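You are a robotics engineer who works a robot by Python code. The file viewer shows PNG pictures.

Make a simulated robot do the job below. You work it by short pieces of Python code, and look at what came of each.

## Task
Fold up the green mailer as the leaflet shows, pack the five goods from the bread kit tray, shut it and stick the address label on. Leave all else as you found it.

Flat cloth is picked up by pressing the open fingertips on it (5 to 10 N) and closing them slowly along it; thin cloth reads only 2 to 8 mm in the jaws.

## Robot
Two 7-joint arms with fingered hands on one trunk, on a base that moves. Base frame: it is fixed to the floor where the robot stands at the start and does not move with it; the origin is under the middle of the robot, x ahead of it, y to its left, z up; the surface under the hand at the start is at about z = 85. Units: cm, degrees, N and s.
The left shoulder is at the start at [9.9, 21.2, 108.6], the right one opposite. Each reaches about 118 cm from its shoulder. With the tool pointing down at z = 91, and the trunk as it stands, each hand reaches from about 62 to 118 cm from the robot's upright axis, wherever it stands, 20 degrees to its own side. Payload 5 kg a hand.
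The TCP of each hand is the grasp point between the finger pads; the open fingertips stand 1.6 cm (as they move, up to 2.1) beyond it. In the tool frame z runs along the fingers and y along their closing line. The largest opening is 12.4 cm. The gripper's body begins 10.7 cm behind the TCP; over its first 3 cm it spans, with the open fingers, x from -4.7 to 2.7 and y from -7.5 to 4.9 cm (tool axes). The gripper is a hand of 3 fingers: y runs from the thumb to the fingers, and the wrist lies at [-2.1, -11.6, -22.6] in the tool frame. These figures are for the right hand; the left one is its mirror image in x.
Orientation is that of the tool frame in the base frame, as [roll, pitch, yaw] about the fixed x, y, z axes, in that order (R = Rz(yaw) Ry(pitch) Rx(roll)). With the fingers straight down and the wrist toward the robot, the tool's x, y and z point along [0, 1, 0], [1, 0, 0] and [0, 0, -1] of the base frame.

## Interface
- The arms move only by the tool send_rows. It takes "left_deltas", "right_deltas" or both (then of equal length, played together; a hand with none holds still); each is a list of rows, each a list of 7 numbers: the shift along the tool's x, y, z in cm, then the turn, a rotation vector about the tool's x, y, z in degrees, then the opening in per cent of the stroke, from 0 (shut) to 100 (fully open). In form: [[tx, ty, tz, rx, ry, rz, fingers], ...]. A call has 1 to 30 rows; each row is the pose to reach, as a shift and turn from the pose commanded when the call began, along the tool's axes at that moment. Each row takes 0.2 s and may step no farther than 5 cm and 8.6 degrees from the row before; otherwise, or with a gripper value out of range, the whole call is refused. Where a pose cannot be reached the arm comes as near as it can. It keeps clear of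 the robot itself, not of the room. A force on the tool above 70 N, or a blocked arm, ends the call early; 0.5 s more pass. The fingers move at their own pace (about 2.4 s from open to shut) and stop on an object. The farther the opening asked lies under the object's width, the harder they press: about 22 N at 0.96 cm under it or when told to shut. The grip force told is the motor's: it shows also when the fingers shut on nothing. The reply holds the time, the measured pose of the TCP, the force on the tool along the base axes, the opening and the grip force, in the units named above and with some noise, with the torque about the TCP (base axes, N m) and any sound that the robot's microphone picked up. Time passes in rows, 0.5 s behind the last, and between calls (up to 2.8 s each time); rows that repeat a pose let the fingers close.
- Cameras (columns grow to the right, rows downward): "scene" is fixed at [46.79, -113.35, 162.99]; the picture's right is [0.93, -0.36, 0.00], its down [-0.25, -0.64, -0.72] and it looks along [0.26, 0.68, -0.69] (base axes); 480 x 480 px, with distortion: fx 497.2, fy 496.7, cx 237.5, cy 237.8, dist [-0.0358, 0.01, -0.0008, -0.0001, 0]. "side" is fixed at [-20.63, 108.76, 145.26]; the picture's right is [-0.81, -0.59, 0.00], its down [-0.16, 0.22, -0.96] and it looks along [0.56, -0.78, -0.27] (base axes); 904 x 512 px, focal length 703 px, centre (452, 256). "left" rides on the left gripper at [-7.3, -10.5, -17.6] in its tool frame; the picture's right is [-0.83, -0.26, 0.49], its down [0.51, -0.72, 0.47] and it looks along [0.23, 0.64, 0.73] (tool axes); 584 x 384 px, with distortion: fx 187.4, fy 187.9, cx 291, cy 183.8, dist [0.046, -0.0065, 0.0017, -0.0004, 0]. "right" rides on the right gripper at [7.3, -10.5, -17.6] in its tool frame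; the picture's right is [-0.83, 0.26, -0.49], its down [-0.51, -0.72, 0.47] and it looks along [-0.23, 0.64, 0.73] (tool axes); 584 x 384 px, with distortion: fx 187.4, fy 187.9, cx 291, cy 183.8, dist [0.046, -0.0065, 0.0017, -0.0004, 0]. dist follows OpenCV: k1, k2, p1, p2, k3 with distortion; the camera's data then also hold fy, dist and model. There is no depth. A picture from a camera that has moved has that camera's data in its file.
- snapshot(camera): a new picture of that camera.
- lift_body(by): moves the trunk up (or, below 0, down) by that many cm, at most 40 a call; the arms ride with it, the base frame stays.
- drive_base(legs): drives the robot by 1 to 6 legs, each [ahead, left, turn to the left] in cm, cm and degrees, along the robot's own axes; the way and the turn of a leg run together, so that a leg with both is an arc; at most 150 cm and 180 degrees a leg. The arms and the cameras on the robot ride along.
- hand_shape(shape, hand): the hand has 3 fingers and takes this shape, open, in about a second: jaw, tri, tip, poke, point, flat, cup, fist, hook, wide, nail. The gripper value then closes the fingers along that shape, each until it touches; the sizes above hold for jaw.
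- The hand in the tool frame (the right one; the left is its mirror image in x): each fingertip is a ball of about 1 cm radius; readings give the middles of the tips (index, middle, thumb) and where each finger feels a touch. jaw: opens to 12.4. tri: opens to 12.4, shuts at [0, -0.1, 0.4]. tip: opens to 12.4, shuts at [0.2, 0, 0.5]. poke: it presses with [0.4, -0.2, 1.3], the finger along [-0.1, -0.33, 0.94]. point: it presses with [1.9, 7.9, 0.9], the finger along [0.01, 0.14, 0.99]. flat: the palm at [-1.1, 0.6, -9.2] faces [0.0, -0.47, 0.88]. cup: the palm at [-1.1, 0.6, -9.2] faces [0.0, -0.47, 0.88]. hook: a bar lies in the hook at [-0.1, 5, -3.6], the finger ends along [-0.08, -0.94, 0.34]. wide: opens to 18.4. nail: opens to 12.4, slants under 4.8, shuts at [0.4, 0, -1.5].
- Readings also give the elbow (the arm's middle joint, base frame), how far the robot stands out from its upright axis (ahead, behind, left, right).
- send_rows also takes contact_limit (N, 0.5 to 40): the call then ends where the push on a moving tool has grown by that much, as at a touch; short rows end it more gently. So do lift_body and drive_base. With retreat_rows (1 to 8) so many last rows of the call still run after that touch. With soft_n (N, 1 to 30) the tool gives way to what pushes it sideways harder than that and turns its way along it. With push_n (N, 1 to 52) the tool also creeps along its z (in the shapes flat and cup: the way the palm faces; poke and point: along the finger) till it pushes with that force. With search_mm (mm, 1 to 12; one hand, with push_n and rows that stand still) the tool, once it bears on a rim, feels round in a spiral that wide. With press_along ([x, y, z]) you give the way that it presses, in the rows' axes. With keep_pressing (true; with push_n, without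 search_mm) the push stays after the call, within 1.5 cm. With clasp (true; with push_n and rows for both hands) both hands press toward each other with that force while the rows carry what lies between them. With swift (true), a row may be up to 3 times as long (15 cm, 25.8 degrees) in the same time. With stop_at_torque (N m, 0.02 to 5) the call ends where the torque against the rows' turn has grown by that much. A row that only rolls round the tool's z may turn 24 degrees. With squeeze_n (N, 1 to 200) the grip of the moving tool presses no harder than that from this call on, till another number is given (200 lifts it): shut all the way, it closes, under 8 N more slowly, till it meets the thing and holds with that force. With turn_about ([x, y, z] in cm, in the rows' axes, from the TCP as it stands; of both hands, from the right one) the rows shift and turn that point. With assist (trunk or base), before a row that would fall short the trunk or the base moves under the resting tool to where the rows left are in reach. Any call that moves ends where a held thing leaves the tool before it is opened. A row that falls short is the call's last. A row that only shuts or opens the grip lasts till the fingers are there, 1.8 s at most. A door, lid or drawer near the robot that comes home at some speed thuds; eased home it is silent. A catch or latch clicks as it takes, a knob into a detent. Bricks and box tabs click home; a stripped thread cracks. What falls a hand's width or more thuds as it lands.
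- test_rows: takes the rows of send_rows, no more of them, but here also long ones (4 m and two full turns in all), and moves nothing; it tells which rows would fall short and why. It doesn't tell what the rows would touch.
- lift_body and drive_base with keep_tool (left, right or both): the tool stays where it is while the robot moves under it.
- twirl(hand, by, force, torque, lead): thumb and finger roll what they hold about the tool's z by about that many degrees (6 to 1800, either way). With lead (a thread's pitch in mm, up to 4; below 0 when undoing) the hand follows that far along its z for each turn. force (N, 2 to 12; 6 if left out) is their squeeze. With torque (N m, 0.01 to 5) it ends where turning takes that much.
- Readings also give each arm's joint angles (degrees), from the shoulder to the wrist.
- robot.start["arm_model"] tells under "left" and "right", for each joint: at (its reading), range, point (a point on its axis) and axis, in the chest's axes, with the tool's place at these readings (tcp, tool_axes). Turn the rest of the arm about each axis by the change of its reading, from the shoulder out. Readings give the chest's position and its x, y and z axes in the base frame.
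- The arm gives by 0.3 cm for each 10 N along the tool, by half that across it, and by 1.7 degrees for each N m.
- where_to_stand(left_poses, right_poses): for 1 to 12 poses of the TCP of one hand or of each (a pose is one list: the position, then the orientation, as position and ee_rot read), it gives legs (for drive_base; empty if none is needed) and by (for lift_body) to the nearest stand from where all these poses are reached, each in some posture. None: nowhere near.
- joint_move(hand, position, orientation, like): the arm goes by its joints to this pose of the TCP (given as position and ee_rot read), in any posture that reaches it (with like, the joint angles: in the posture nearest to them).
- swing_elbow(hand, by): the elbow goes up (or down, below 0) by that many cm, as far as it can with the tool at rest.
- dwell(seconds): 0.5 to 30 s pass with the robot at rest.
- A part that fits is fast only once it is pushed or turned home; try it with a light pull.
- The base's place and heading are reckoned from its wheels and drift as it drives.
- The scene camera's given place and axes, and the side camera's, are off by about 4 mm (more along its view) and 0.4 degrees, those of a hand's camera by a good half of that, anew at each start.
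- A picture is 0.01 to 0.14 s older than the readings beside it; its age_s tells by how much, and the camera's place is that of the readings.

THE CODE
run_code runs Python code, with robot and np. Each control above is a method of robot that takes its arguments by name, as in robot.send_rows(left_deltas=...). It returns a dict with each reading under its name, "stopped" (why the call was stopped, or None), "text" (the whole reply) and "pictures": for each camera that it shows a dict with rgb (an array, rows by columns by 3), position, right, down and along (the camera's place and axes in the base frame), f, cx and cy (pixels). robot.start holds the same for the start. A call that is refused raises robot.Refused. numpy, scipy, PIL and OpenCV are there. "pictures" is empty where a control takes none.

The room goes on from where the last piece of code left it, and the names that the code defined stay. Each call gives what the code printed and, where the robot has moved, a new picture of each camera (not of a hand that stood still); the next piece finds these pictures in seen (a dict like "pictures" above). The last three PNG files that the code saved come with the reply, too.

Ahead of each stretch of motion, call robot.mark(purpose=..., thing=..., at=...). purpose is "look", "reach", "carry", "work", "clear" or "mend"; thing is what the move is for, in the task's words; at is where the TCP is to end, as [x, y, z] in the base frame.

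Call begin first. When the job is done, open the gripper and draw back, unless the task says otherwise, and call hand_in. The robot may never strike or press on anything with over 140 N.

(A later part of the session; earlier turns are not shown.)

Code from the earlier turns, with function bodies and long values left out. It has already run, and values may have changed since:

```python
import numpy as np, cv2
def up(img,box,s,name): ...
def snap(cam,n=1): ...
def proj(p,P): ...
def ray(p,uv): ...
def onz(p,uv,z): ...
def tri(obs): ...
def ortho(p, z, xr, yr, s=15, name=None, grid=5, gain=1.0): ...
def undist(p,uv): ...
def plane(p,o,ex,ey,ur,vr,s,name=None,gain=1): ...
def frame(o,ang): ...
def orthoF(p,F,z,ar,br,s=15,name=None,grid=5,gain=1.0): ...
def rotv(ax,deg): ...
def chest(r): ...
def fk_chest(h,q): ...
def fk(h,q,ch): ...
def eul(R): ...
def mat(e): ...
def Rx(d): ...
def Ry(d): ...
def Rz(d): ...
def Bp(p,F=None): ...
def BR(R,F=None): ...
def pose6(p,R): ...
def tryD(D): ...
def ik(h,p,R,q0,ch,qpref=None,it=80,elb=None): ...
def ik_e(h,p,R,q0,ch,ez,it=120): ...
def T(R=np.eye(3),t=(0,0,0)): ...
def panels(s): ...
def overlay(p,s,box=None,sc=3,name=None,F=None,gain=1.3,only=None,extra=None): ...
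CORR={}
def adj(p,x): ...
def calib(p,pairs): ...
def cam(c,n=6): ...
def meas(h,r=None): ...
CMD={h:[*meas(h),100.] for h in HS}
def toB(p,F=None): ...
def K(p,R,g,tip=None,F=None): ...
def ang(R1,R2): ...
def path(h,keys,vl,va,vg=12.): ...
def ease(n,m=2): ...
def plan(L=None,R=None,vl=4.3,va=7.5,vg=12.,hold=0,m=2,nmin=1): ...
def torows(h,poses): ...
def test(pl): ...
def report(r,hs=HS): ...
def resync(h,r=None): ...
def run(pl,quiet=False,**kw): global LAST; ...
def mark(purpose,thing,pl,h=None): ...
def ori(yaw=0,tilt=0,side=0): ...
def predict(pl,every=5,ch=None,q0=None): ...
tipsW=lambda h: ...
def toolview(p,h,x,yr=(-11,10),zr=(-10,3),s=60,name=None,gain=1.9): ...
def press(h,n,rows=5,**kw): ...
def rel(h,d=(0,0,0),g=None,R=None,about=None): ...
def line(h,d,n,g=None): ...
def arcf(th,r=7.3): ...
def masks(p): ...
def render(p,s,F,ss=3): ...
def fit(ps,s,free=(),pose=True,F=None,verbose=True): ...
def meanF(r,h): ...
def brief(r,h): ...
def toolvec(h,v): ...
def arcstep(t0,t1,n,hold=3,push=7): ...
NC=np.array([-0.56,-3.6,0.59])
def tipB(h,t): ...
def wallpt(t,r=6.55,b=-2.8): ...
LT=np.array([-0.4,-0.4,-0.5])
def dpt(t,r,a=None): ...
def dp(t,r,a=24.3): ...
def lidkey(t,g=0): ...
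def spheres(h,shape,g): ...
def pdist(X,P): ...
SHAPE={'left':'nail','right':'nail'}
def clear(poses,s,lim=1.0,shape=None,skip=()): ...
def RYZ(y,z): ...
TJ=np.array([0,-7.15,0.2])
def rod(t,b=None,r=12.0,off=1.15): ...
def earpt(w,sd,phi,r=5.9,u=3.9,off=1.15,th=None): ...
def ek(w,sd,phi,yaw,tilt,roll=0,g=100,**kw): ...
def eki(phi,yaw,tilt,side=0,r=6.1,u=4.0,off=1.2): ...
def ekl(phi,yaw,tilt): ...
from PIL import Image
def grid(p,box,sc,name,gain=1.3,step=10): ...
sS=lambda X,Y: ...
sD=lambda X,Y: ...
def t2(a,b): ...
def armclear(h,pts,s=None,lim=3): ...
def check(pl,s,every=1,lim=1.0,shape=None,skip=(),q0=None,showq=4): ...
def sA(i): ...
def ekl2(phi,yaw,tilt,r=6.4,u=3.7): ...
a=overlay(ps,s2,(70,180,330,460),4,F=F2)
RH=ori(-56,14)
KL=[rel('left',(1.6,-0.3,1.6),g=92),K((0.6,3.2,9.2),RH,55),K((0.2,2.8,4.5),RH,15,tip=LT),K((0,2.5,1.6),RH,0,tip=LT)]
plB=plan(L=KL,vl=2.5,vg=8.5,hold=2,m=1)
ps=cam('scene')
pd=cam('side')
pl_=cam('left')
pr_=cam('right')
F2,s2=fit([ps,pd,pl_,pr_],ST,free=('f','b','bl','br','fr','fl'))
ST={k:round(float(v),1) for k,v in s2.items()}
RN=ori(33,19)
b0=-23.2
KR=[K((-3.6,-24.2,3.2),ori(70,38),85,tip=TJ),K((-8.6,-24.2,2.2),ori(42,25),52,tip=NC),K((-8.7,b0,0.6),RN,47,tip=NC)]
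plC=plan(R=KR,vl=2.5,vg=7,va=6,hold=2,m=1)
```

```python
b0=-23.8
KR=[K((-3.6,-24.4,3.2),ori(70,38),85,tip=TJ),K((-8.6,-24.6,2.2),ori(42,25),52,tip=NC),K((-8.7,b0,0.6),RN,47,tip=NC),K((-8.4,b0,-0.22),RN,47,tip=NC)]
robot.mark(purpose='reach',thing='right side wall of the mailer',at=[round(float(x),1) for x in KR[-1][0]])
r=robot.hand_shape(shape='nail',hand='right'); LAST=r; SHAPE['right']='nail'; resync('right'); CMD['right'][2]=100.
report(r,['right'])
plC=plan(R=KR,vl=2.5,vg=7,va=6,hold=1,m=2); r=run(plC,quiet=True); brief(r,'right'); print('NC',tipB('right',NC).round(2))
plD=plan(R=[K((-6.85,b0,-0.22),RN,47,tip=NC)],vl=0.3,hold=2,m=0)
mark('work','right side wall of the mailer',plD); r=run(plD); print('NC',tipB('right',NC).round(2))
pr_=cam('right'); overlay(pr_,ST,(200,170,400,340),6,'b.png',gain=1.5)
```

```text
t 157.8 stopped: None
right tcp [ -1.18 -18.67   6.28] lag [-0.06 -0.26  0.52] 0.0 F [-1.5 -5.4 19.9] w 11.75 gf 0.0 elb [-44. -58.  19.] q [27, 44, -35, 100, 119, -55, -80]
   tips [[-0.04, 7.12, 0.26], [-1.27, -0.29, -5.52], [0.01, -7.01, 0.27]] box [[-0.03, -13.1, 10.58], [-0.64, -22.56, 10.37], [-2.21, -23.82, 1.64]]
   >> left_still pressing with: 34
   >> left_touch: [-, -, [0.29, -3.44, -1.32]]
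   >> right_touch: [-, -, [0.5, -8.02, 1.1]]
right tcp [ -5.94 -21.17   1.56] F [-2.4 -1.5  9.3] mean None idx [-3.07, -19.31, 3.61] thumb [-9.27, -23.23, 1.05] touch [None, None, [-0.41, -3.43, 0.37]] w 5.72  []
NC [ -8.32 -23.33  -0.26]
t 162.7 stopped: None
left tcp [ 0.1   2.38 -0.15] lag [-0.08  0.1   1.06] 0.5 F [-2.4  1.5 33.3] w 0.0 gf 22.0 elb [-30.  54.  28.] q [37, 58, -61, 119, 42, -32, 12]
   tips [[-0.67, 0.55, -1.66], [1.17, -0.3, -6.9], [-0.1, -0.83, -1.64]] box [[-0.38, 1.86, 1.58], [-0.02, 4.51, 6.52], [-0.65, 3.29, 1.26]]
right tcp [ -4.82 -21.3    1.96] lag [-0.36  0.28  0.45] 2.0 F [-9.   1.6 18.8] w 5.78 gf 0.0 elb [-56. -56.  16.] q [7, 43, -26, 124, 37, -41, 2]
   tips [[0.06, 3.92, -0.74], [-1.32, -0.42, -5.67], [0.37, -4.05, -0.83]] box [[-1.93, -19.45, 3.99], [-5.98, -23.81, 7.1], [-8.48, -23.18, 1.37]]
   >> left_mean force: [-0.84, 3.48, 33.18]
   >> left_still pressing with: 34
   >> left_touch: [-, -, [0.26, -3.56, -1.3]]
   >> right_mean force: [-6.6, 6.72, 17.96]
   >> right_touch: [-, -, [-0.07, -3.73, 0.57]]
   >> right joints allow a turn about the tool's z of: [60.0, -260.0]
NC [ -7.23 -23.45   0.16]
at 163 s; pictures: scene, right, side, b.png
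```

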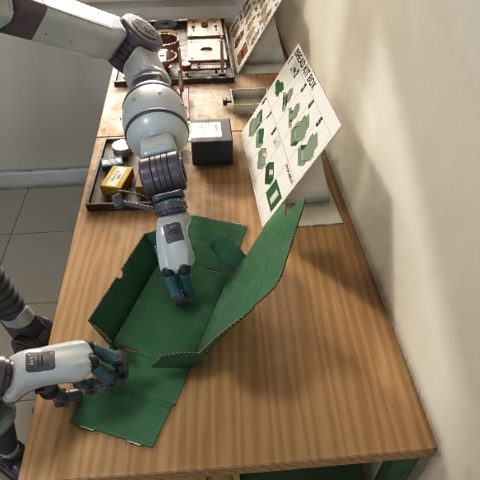

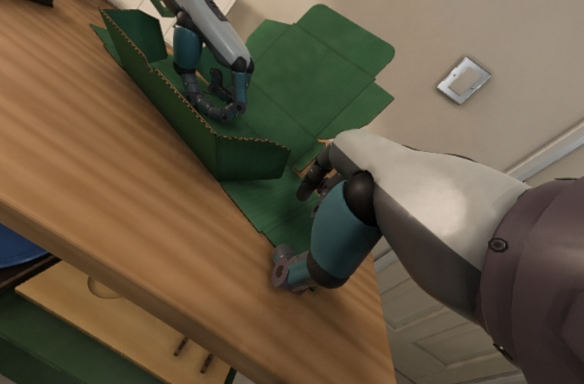

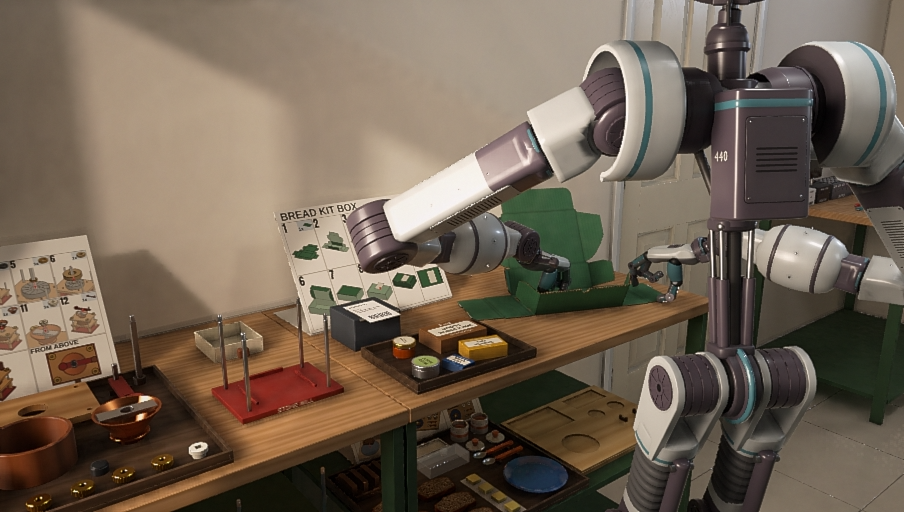

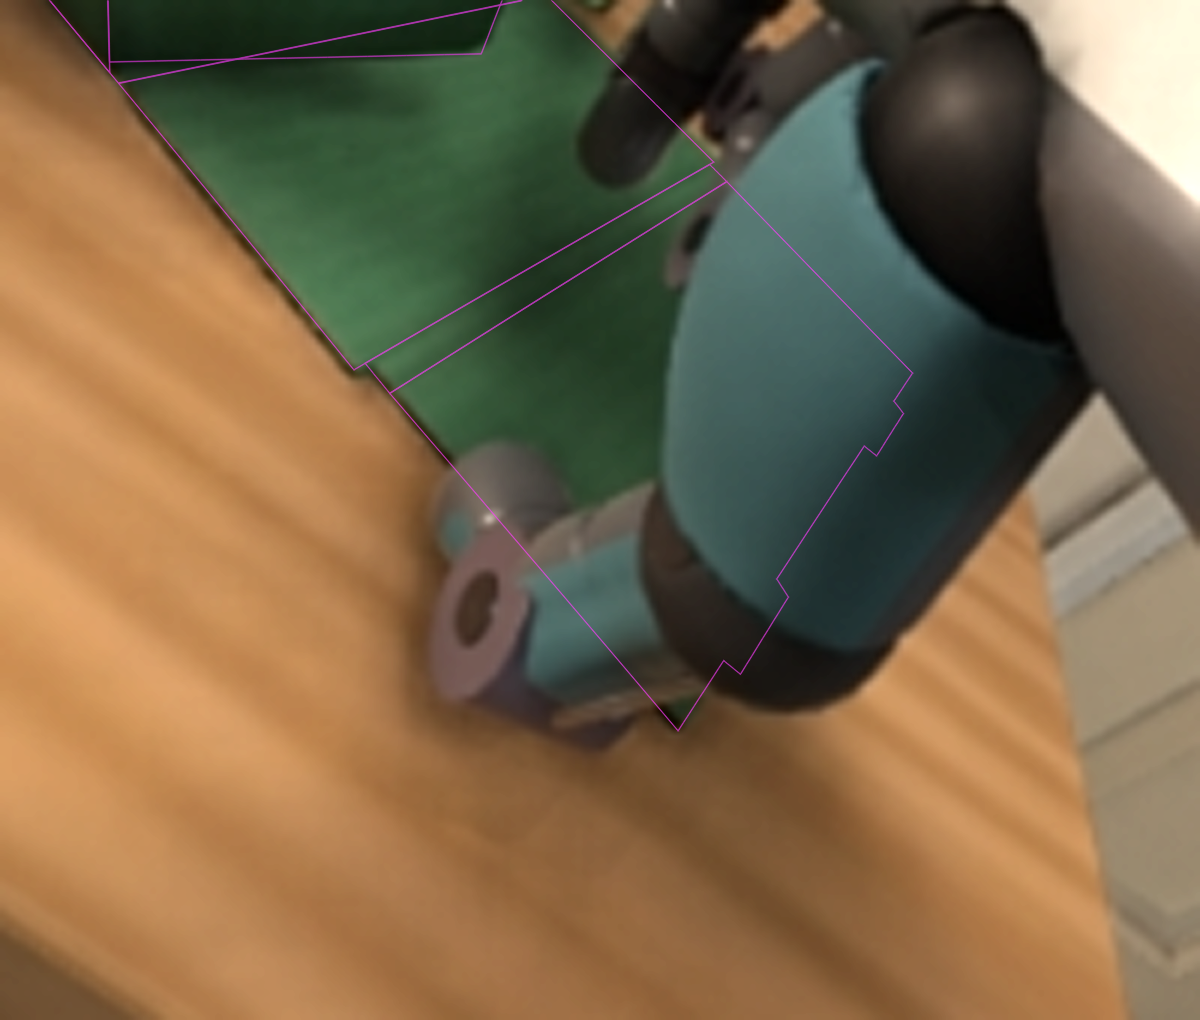

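```python
plD=plan(R=[K((-6.2,b0,-0.12),RN,47,tip=NC)],vl=0.25,hold=2,m=0)
mark('work','right side wall of the mailer',plD); r=run(plD); print('NC',tipB('right',NC).round(2),'touch',tipB('right',r['right_touch'][2]).round(2) if r['right_touch'][2] else None)
pr_=cam('right'); overlay(pr_,ST,(200,170,400,340),6,'b.png',gain=1.5)
ps=cam('scene'); overlay(ps,ST,(40,320,220,460),6,'a.png')
```

```text
t 164.3 stopped: None
left tcp [ 0.28  2.38 -0.1 ] lag [0.1  0.1  1.11] 0.6 F [-0.3  1.  31.4] w 0.0 gf 22.1 elb [-30.  54.  28.] q [37, 58, -61, 118, 42, -32, 12]
   tips [[-0.59, 0.49, -1.49], [1.2, -0.45, -6.83], [-0.1, -0.83, -1.64]] box [[-0.15, 1.92, 1.45], [0.11, 4.64, 6.47], [-0.48, 3.29, 1.31]]
right tcp [ -4.05 -21.03   1.92] lag [-0.24  0.55  0.31] 2.2 F [-10.7   1.9  13.2] w 5.82 gf 0.0 elb [-56. -56.  16.] q [7, 43, -27, 124, 37, -41, 2]
   tips [[0.06, 3.92, -0.74], [-1.32, -0.42, -5.67], [0.09, -4.08, -0.84]] box [[-1.16, -19.19, 3.96], [-5.22, -23.55, 7.05], [-7.58, -23.16, 1.31]]
   >> left_mean force: [0.36, 0.7, 31.72]
   >> left_still pressing with: 34
   >> left_touch: [-, -, [0.35, -3.5, -1.23]]
   >> right_mean force: [-6.72, 7.59, 14.03]
   >> right_touch: [-, -, [-0.4, -3.85, 0.56]]
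   >> right joints allow a turn about the tool's z of: [60.0, -260.0]
NC [ -6.46 -23.17   0.11] touch [ -6.75 -23.16   0.06]
at 165 s; pictures: scene, right, side, b.png, a.png
```

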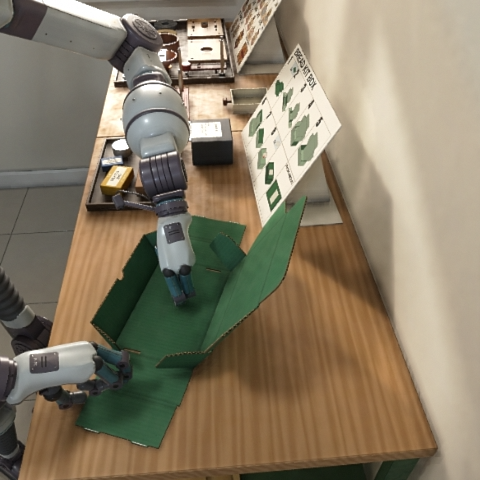

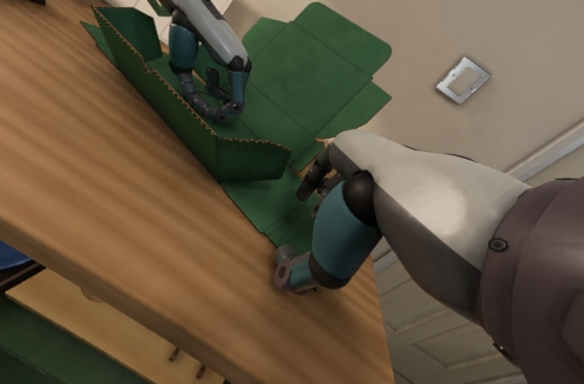

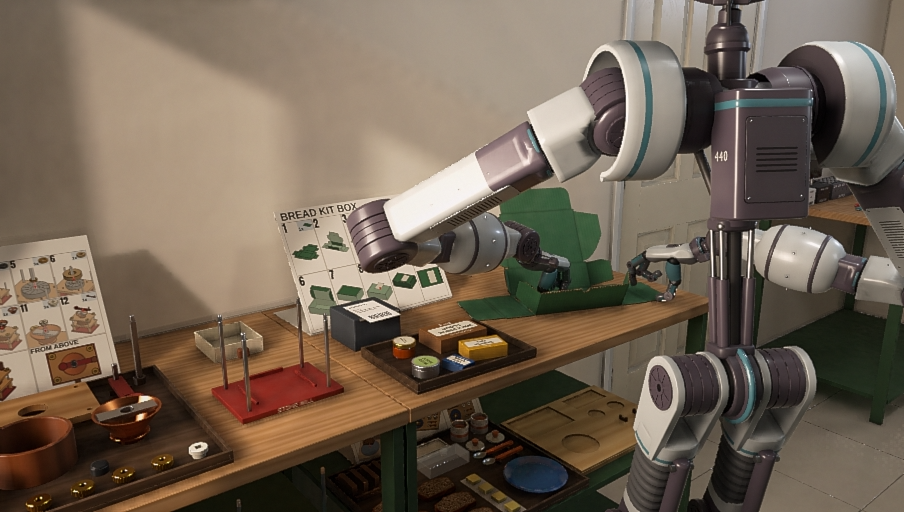

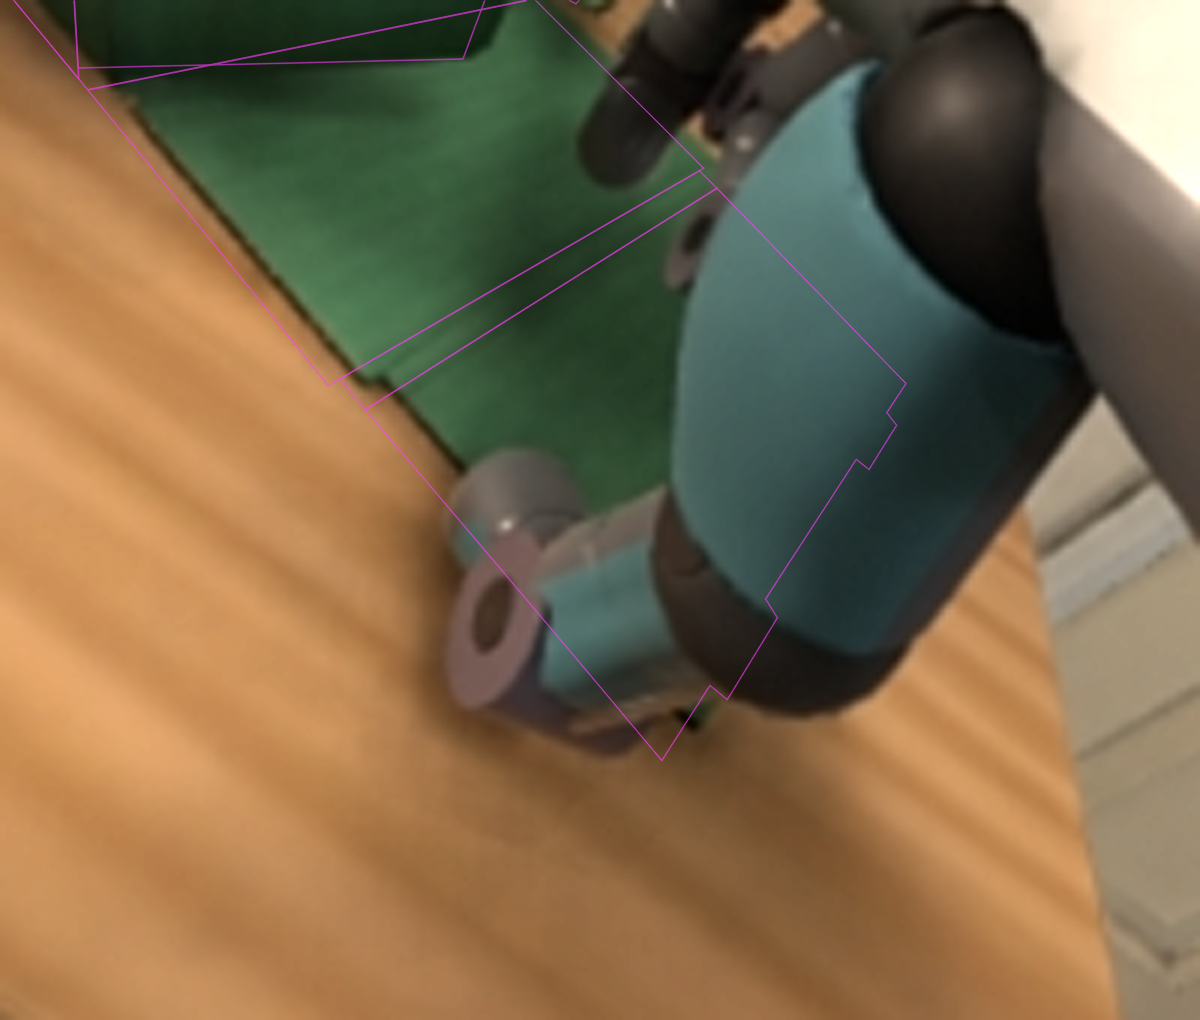

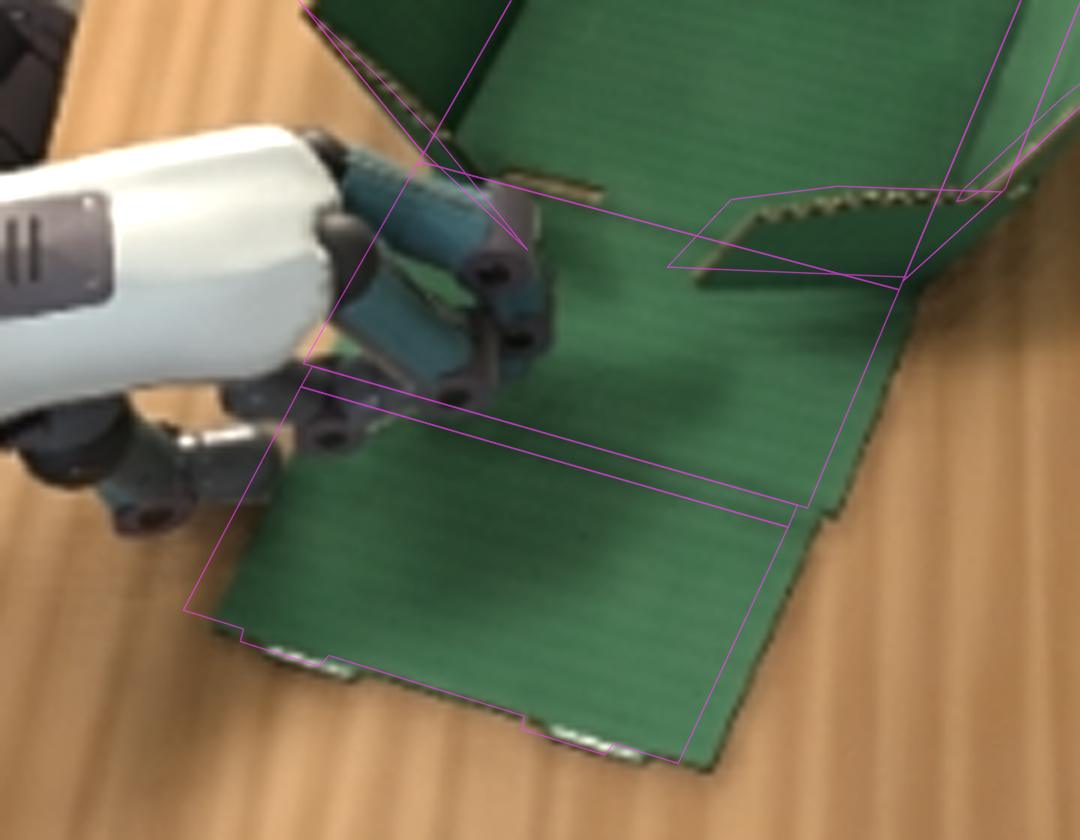

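```python
def sidept(al,i,d,sd=-1,a=0,off=0):
    r_=np.radians; w=-(7.35*np.cos(r_(al))+.7*np.cos(r_(al+i/2))+d*np.cos(r_(al+i)))-off*np.sin(r_(al+i)); z=.15+7.35*np.sin(r_(al))+.7*np.sin(r_(al+i/2))+d*np.sin(r_(al+i))-off*np.cos(r_(al+i))
    return np.array([a,sd*(12.2-w),z])
KR=[K((-6.25,-23.5,0.5),ori(33,21),47,tip=NC),K((-6.15,-23.2,2.2),ori(33,29),47,tip=NC)]
plE=plan(R=KR,vl=0.6,va=2.5,hold=1,m=1)
mark('work','right side wall of the mailer',plE); r=run(plE); print('NC',tipB('right',NC).round(2),'touch',tipB('right',r['right_touch'][2]).round(2) if r['right_touch'][2] else None)
pr_=cam('right'); overlay(pr_,ST,(200,170,400,340),6,'b.png',gain=1.5)
ps=cam('scene'); overlay(ps,ST,(40,320,220,460),6,'a.png')
```

```text
t 166.9 stopped: None
left tcp [ 0.49  2.42 -0.15] lag [0.31 0.14 1.06] 0.5 F [-0.3  1.5 33.3] w 0.0 gf 22.4 elb [-30.  54.  28.] q [37, 58, -61, 119, 42, -32, 12]
   tips [[-0.59, 0.49, -1.49], [1.2, -0.45, -6.83], [-0.1, -0.83, -1.64]] box [[0.06, 1.96, 1.4], [0.32, 4.67, 6.42], [-0.27, 3.33, 1.26]]
right tcp [ -4.26 -20.8    4.1 ] lag [-0.21  0.37 -0.36] 2.4 F [0.2 0.  0.3] w 5.8 gf 0.1 elb [-59. -56.  16.] q [2, 44, -24, 125, 37, -28, 0]
   tips [[0.06, 3.92, -0.74], [-1.32, -0.42, -5.67], [0.12, -3.79, -0.82]] box [[-1.73, -19.2, 6.73], [-6.19, -23.8, 8.72], [-7.44, -22.67, 2.88]]
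   >> left_still pressing with: 34
   >> left_touch: [-, -, [0.26, -3.46, -1.24]]
   >> right joints allow a turn about the tool's z of: [50.0, -30.0]
Traceback (most recent call last):
  File "code78", line 6, in <module>
    mark('work','right side wall of the mailer',plE); r=run(plE); print('NC',tipB('right',NC).round(2),'touch',tipB('right',r['right_touch'][2]).round(2) if r['right_touch'][2] else None)
                                                                                                                                                             ~^^^^^^^^^^^^^^^
KeyError: 'right_touch'
at 167 s; pictures: scene, right, side
```

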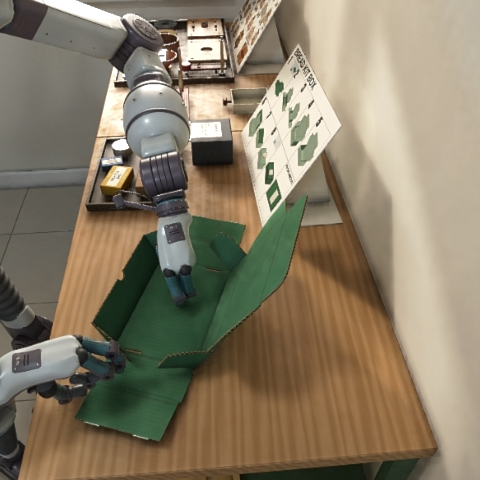

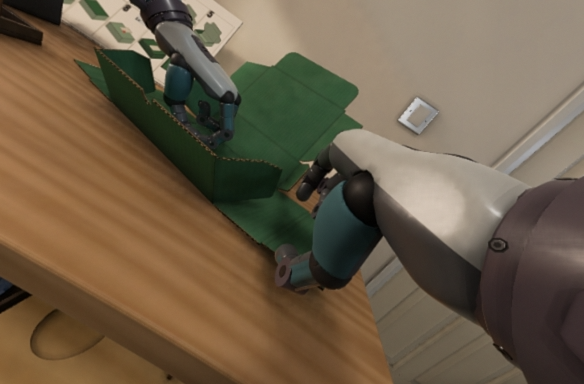

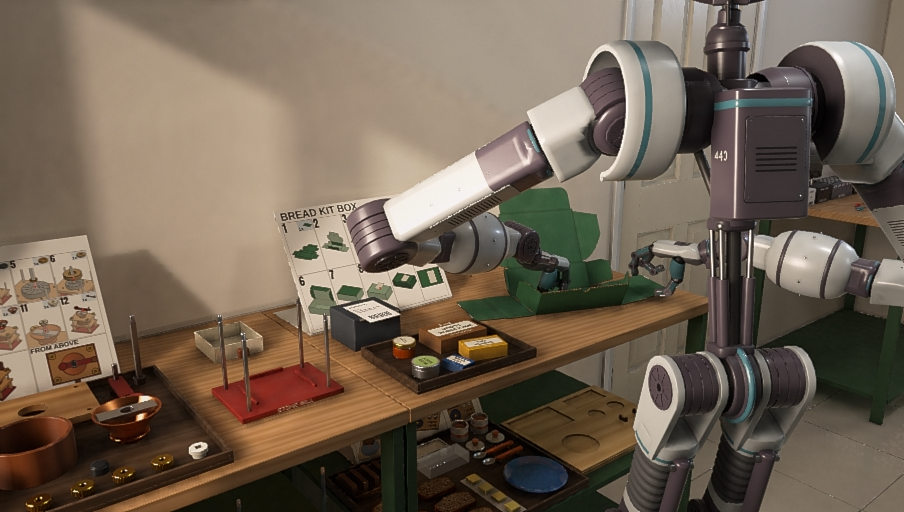

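```python
ps=cam('scene'); pd=cam('side'); pl_=cam('left'); pr_=cam('right')
F2,s2=fit([ps,pd,pl_,pr_],dict(ST,sr=9,ir=6),free=('f','b','sr','ir'))
FB=F2; ST={k:round(float(v),1) for k,v in s2.items()}
print('NC',tipB('right',NC).round(2),'cmd',toB(CMD['right'][0]+CMD['right'][1]@NC).round(2), (FB['R'].T@meas('right')[1]).round(2),(FB['R'].T@CMD['right'][1]).round(2))
overlay(pr_,ST,(200,170,400,340),6,'b.png',gain=1.5); overlay(ps,ST,(40,320,220,460),6,'a.png'); overlay(pd,ST,(600,230,720,320),9,'c.png')
```

```text
shift [ 0.62 -0.03] turn 1.82 {'f': np.float64(65.4), 'b': np.float64(61.4), 'sr': np.float64(0.9), 'ir': np.float64(0.7)} cost 2419
NC [ -7.68 -22.47   1.74] cmd [ -7.5  -22.94   2.2 ] [[-0.52  0.75  0.42]
 [ 0.86  0.43  0.29]
 [ 0.03  0.51 -0.86]] [[-0.52  0.75  0.41]
 [ 0.86  0.45  0.25]
 [ 0.    0.48 -0.87]]
at 169 s; pictures: b.png, a.png, c.png
```

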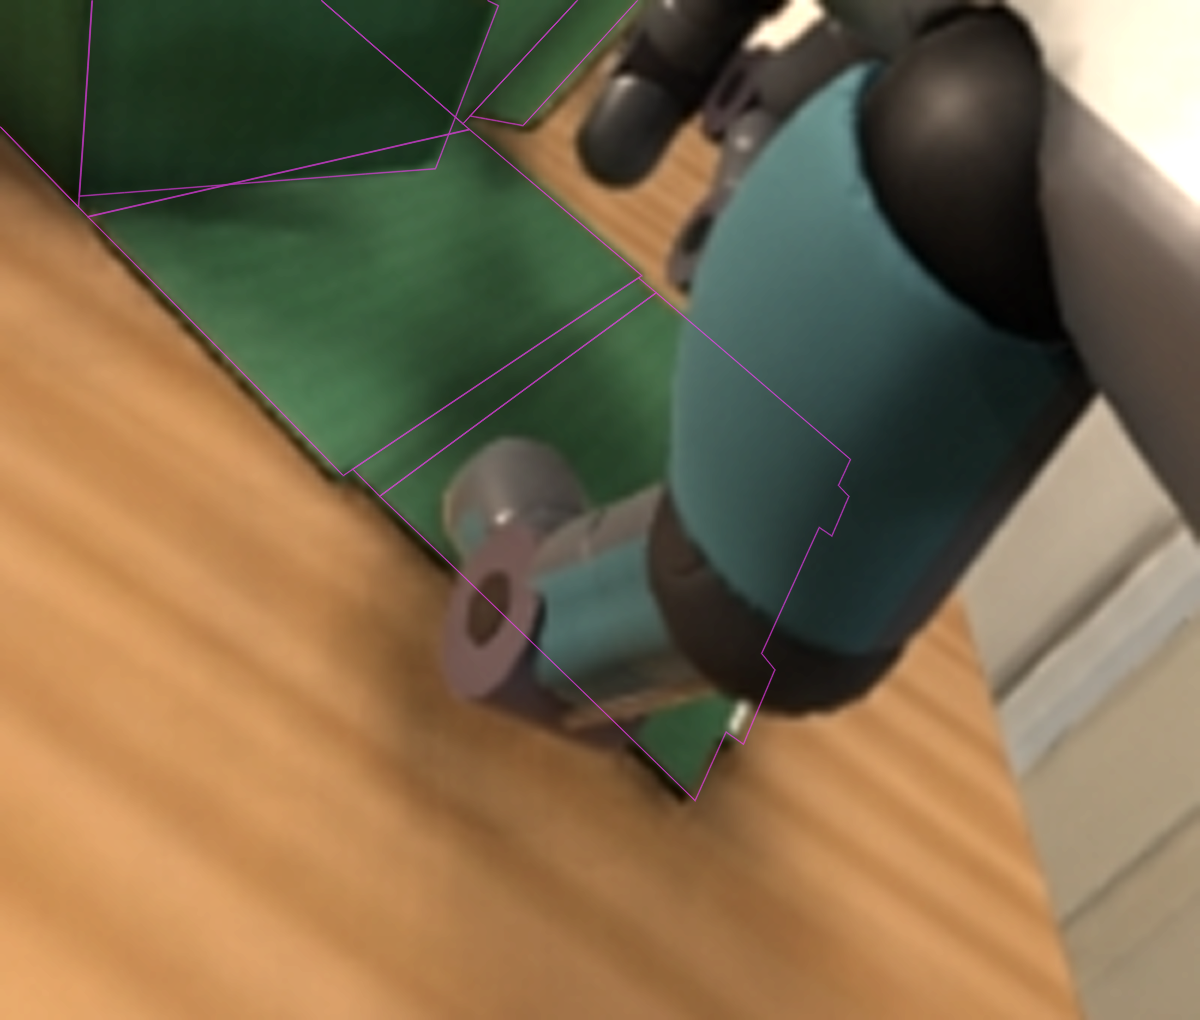

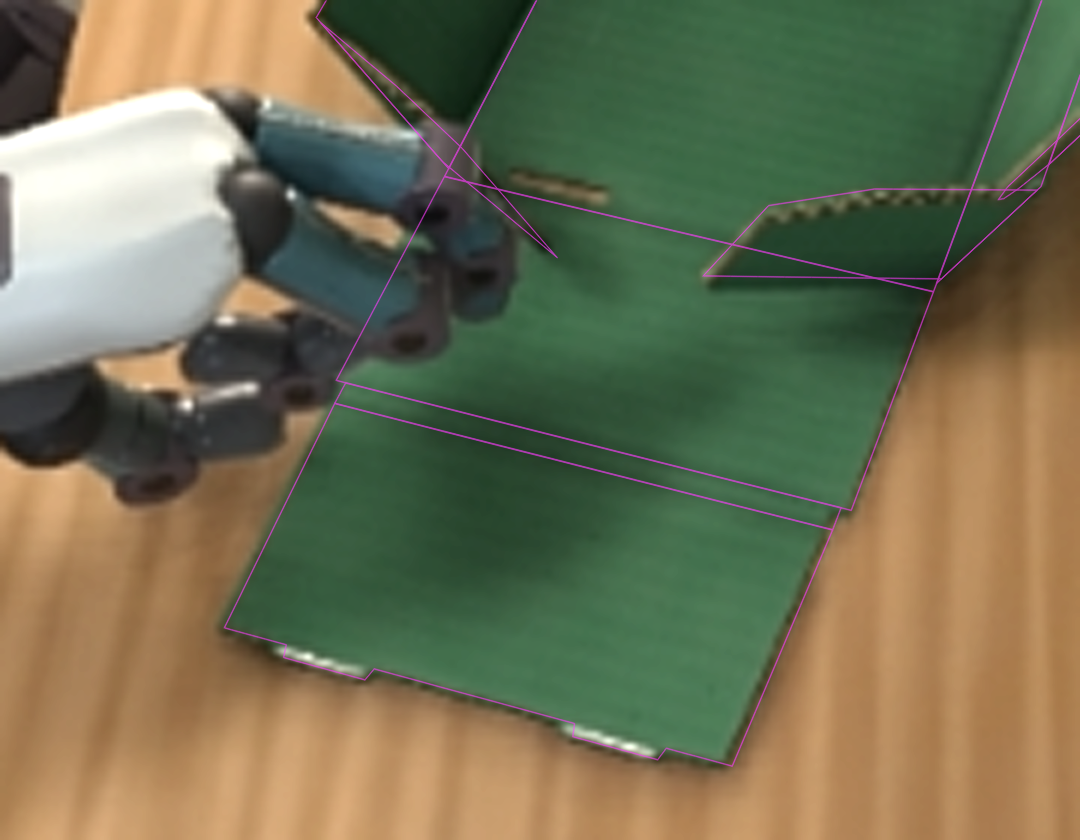

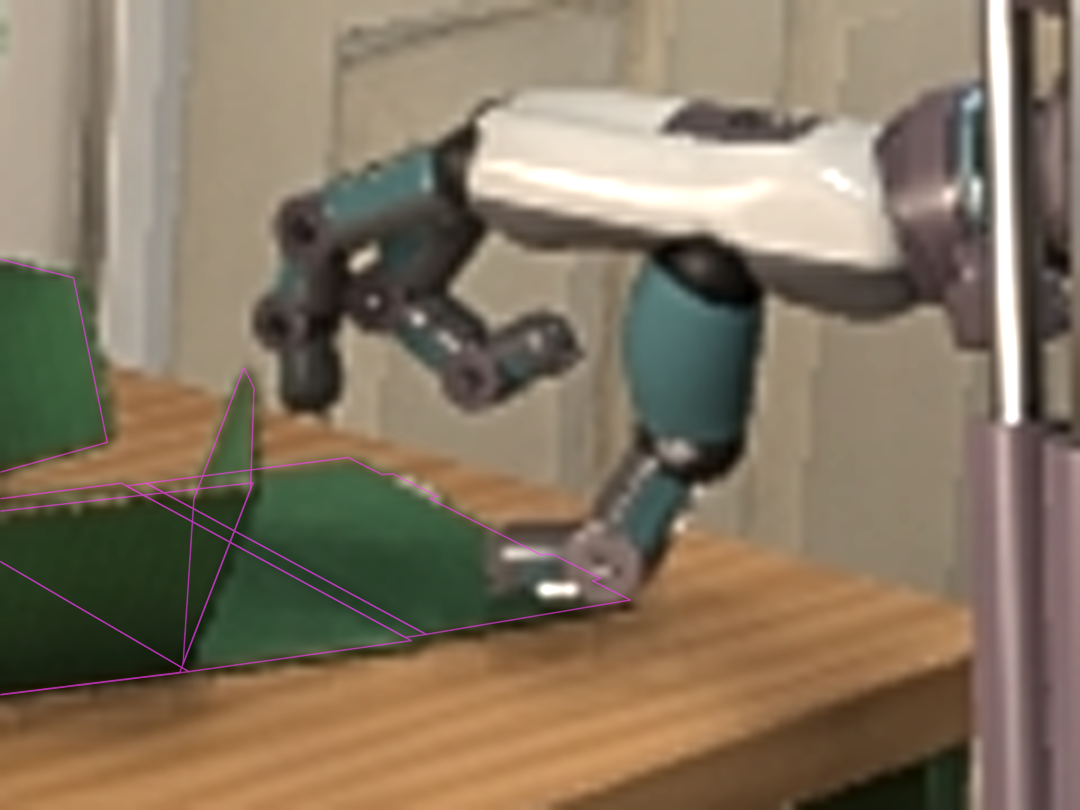

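```python
r=robot.dwell(seconds=0.5); LAST=r; report(r); print(tipB('right',NC).round(2), CORR.keys())
for tl in (19,12):
    k=K((-7,-23.5,2),ori(33,tl),47,tip=NC); test({'right':[k]})
```

```text
t 171.9 stopped: None
left tcp [-0.05  2.45 -0.16] lag [0.31 0.13 1.05] 0.4 F [-0.9  1.1 35.9] w 0.0 gf 22.4 elb [-28.  55.  28.] q [37, 58, -61, 119, 42, -32, 12]
   tips [[-0.59, 0.49, -1.49], [1.2, -0.45, -6.83], [-0.1, -0.83, -1.64]] box [[-0.49, 2.0, 1.4], [-0.13, 4.71, 6.41], [-0.77, 3.38, 1.25]]
right tcp [ -5.37 -20.65   4.03] lag [-0.03  0.33 -0.43] 2.3 F [-0.1  0.2  0.5] w 5.8 gf 0.0 elb [-61. -55.  17.] q [3, 44, -24, 125, 38, -28, -1]
   tips [[0.06, 3.92, -0.74], [-1.32, -0.42, -5.67], [0.19, -3.99, -0.75]] box [[-2.8, -19.11, 6.66], [-7.39, -23.58, 8.66], [-8.75, -22.43, 2.65]]
   >> left_mean force: [0.37, 1.8, 36.11]
   >> left_still pressing with: 34
   >> left_touch: [-, -, [0.27, -3.53, -1.27]]
   >> right_mean force: [0.13, 0.44, 0.32]
[ -7.51 -22.52   1.67] dict_keys(['scene', 'side'])
n 1 test: every row is in reach
right fingertips at the last pose, as now bent (base frame): [[45.4, -64.5, 90.4], [39.6, -65.7, 93.5], [38.0, -64.0, 87.7]]
n 1 test: every row is in reach
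right fingertips at the last pose, as now bent (base frame): [[45.8, -64.5, 89.6], [40.4, -65.8, 93.4], [38.2, -64.0, 87.8]]
at 172 s; pictures: scene, side
```

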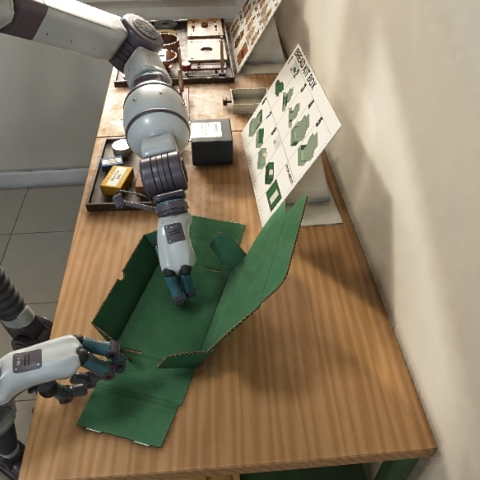

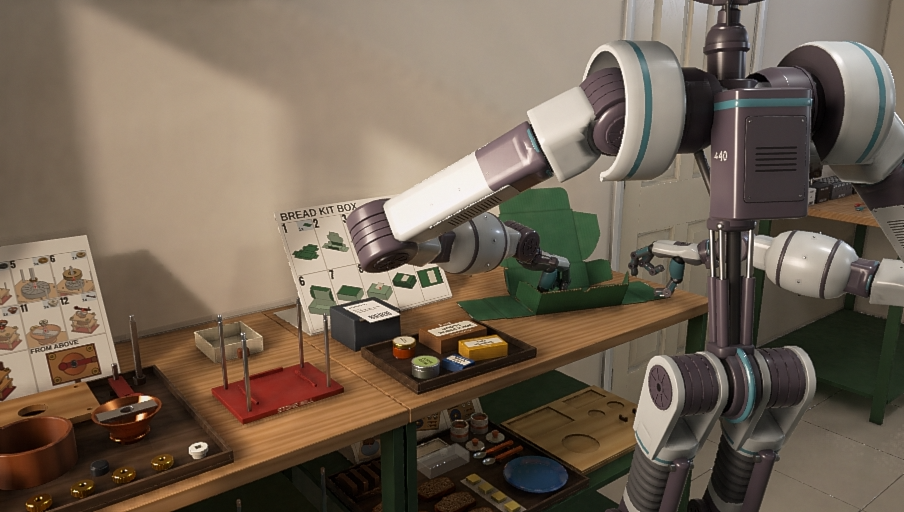

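```python
resync('right')
b0=-23.4
KR=[K((-8.3,-23.0,1.0),ori(35,22),47,tip=NC),K((-8.35,b0,-0.18),ori(35,19),47,tip=NC)]
p1=plan(R=KR,vl=0.7,va=3,m=1)
P0=dict(CMD); sv=list(CMD['right']); CMD['right']=list(p1['right'][-1])
p2=plan(R=[K((-6.95,b0,-0.18),ori(35,19),47,tip=NC)],vl=0.3,m=0)
CMD['right']=list(p2['right'][-1])
def liftk(al,a,roll,sd=-1,d=3.15,yaw=35):
    R=Rx(sd*roll)@ori(-sd*yaw,19); return K(sidept(al,.55*al,d,sd,a,off=.2),R,47,tip=NC*[-sd,1,1])
KU=[liftk(3,-6.92,0),liftk(10,-6.82,5),liftk(20,-6.7,12),liftk(33,-6.55,20)]
p3=plan(R=KU,vl=1.0,va=3,m=2)
CMD['right']=sv
plF={'right':p1['right']+p2['right']+p3['right']}
n0=len(p1['right'])+len(p2['right'])
def sF(i):
    z=toB(plF['right'][i][0]+plF['right'][i][1]@NC)[2]; al=np.interp(z,[sidept(a,.55*a,3.15)[2] for a in range(60)],range(60)); return dict(ST,sr=al,ir=.55*al)
check(plF,sF,lim=1.5,showq=5,every=2,skip=('table',)); test(plF)
```

```text
0  r[ -5.5 -20.7   4. ] g47  q[3, 44, -25, 125, 38, -29, -1] elb[-61. -55.  17.] | r.thtip/ir:0.6
2  r[ -5.9 -20.7   3.5] g47  | r.idx1/fr:1.5 r.thtip/ir:0.9
4  r[ -6.1 -20.9   2.4] g47  | r.idx2/fr:1.2 r.thtip/ir:1.1
6  r[ -6.  -21.1   1.5] g47  | r.idx2/fr:1.2 r.thtip/ir:0.9
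8  r[ -5.5 -21.1   1.5] g47  | r.idx2/fr:1.4 r.thtip/ir:0.4
10  r[ -4.9 -21.1   1.5] g47  q[11, 45, -30, 123, 41, -40, -2] elb[-57. -56.  17.] | r.thtip/ir:0.0
12  r[ -4.6 -21.1   1.9] g47  | r.thtip/ir:0.1
14  r[ -4.5 -20.9   3.3] g47  | r.thtip/ir:0.1
16  r[ -4.4 -20.4   4.7] g47  | r.thtip/ir:0.1
18  r[ -4.3 -19.5   6.3] g47  | r.thtip/ir:-0.0
20  r[ -4.3 -18.5   7.6] g47  q[21, 38, -36, 131, 22, -68, 2] elb[-49. -52.  14.] | r.thtip/ir:-0.1
21  r[ -4.2 -18.3   7.8] g47  q[21, 37, -36, 131, 22, -70, 2] elb[-49. -52.  14.] | r.thtip/ir:-0.1
n 22 test: every row is in reach
right fingertips at the last pose, as now bent (base frame): [[47.6, -61.9, 94.0], [42.8, -62.1, 98.6], [39.8, -62.3, 93.1]]
at 174 s; pictures: scene, side
```

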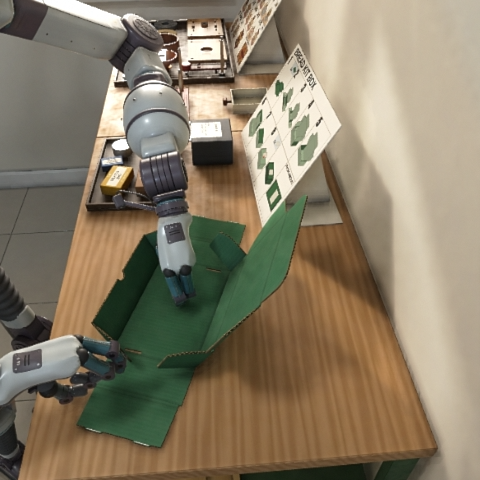

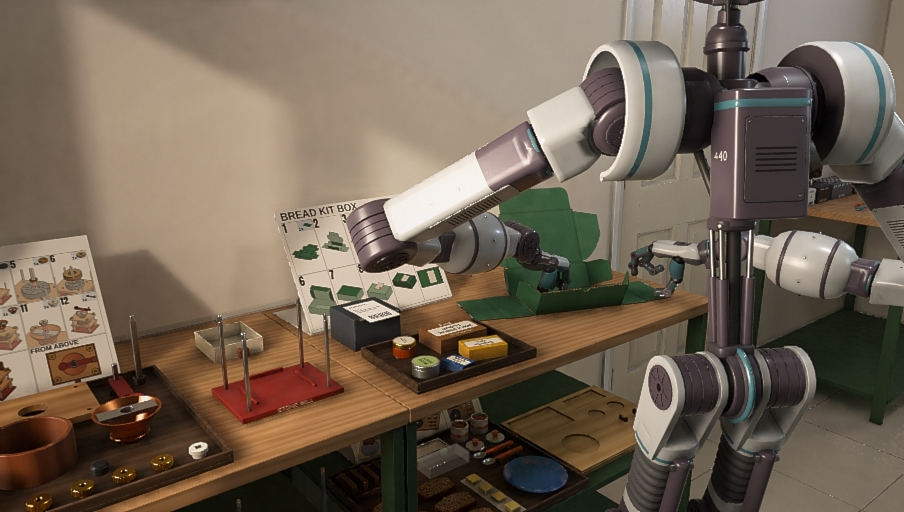

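```python
mark('mend','right side wall of the mailer',plF); r=run(plF); print('NC',tipB('right',NC).round(2))
ps=cam('scene'); pd=cam('side'); pl_=cam('left'); pr_=cam('right')
F2,s2=fit([ps,pd,pl_,pr_],dict(ST,sr=28,ir=18),free=('f','b','sr','ir'))
overlay(pr_,s2,(130,100,430,360),4,'b.png',gain=1.5,F=F2); overlay(ps,s2,(40,300,220,460),6,'a.png',F=F2)
```

```text
t 178.8 stopped: None
left tcp [-0.02  2.46 -0.19] lag [0.34 0.14 1.02] 0.4 F [ 1.9  3.1 34.1] w 0.0 gf 22.1 elb [-28.  55.  28.] q [37, 58, -61, 119, 42, -32, 12]
   tips [[-0.82, 0.51, -1.62], [1.18, -0.28, -7.0], [0.01, -0.69, -1.74]] box [[-0.66, 1.9, 1.49], [-0.04, 4.59, 6.59], [-0.59, 3.35, 1.36]]
right tcp [ -4.3  -18.51   7.69] lag [-0.06 -0.25 -0.1 ] 0.2 F [-4.8 -3.1  0. ] w 5.8 gf 0.0 elb [-49. -52.  15.] q [21, 38, -36, 132, 22, -70, 2]
   tips [[0.06, 3.92, -0.74], [-1.32, -0.42, -5.67], [0.09, -3.88, -0.81]] box [[-1.49, -15.93, 8.84], [-5.38, -18.93, 13.41], [-7.58, -20.72, 7.98]]
   >> left_still pressing with: 34
   >> left_touch: [-, -, [0.37, -3.49, -1.33]]
   >> right_touch: [-, -, [-0.33, -3.8, 0.36]]
   >> right joints allow a turn about the tool's z of: [80.0, -250.0]
NC [ -6.62 -21.26   6.86]
shift [0.28 0.07] turn 1.39 {'f': np.float64(65.3), 'b': np.float64(61.3), 'sr': np.float64(37.8), 'ir': np.float64(3.0)} cost 2519
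at 179 s; pictures: scene, right, side, b.png, a.png
```

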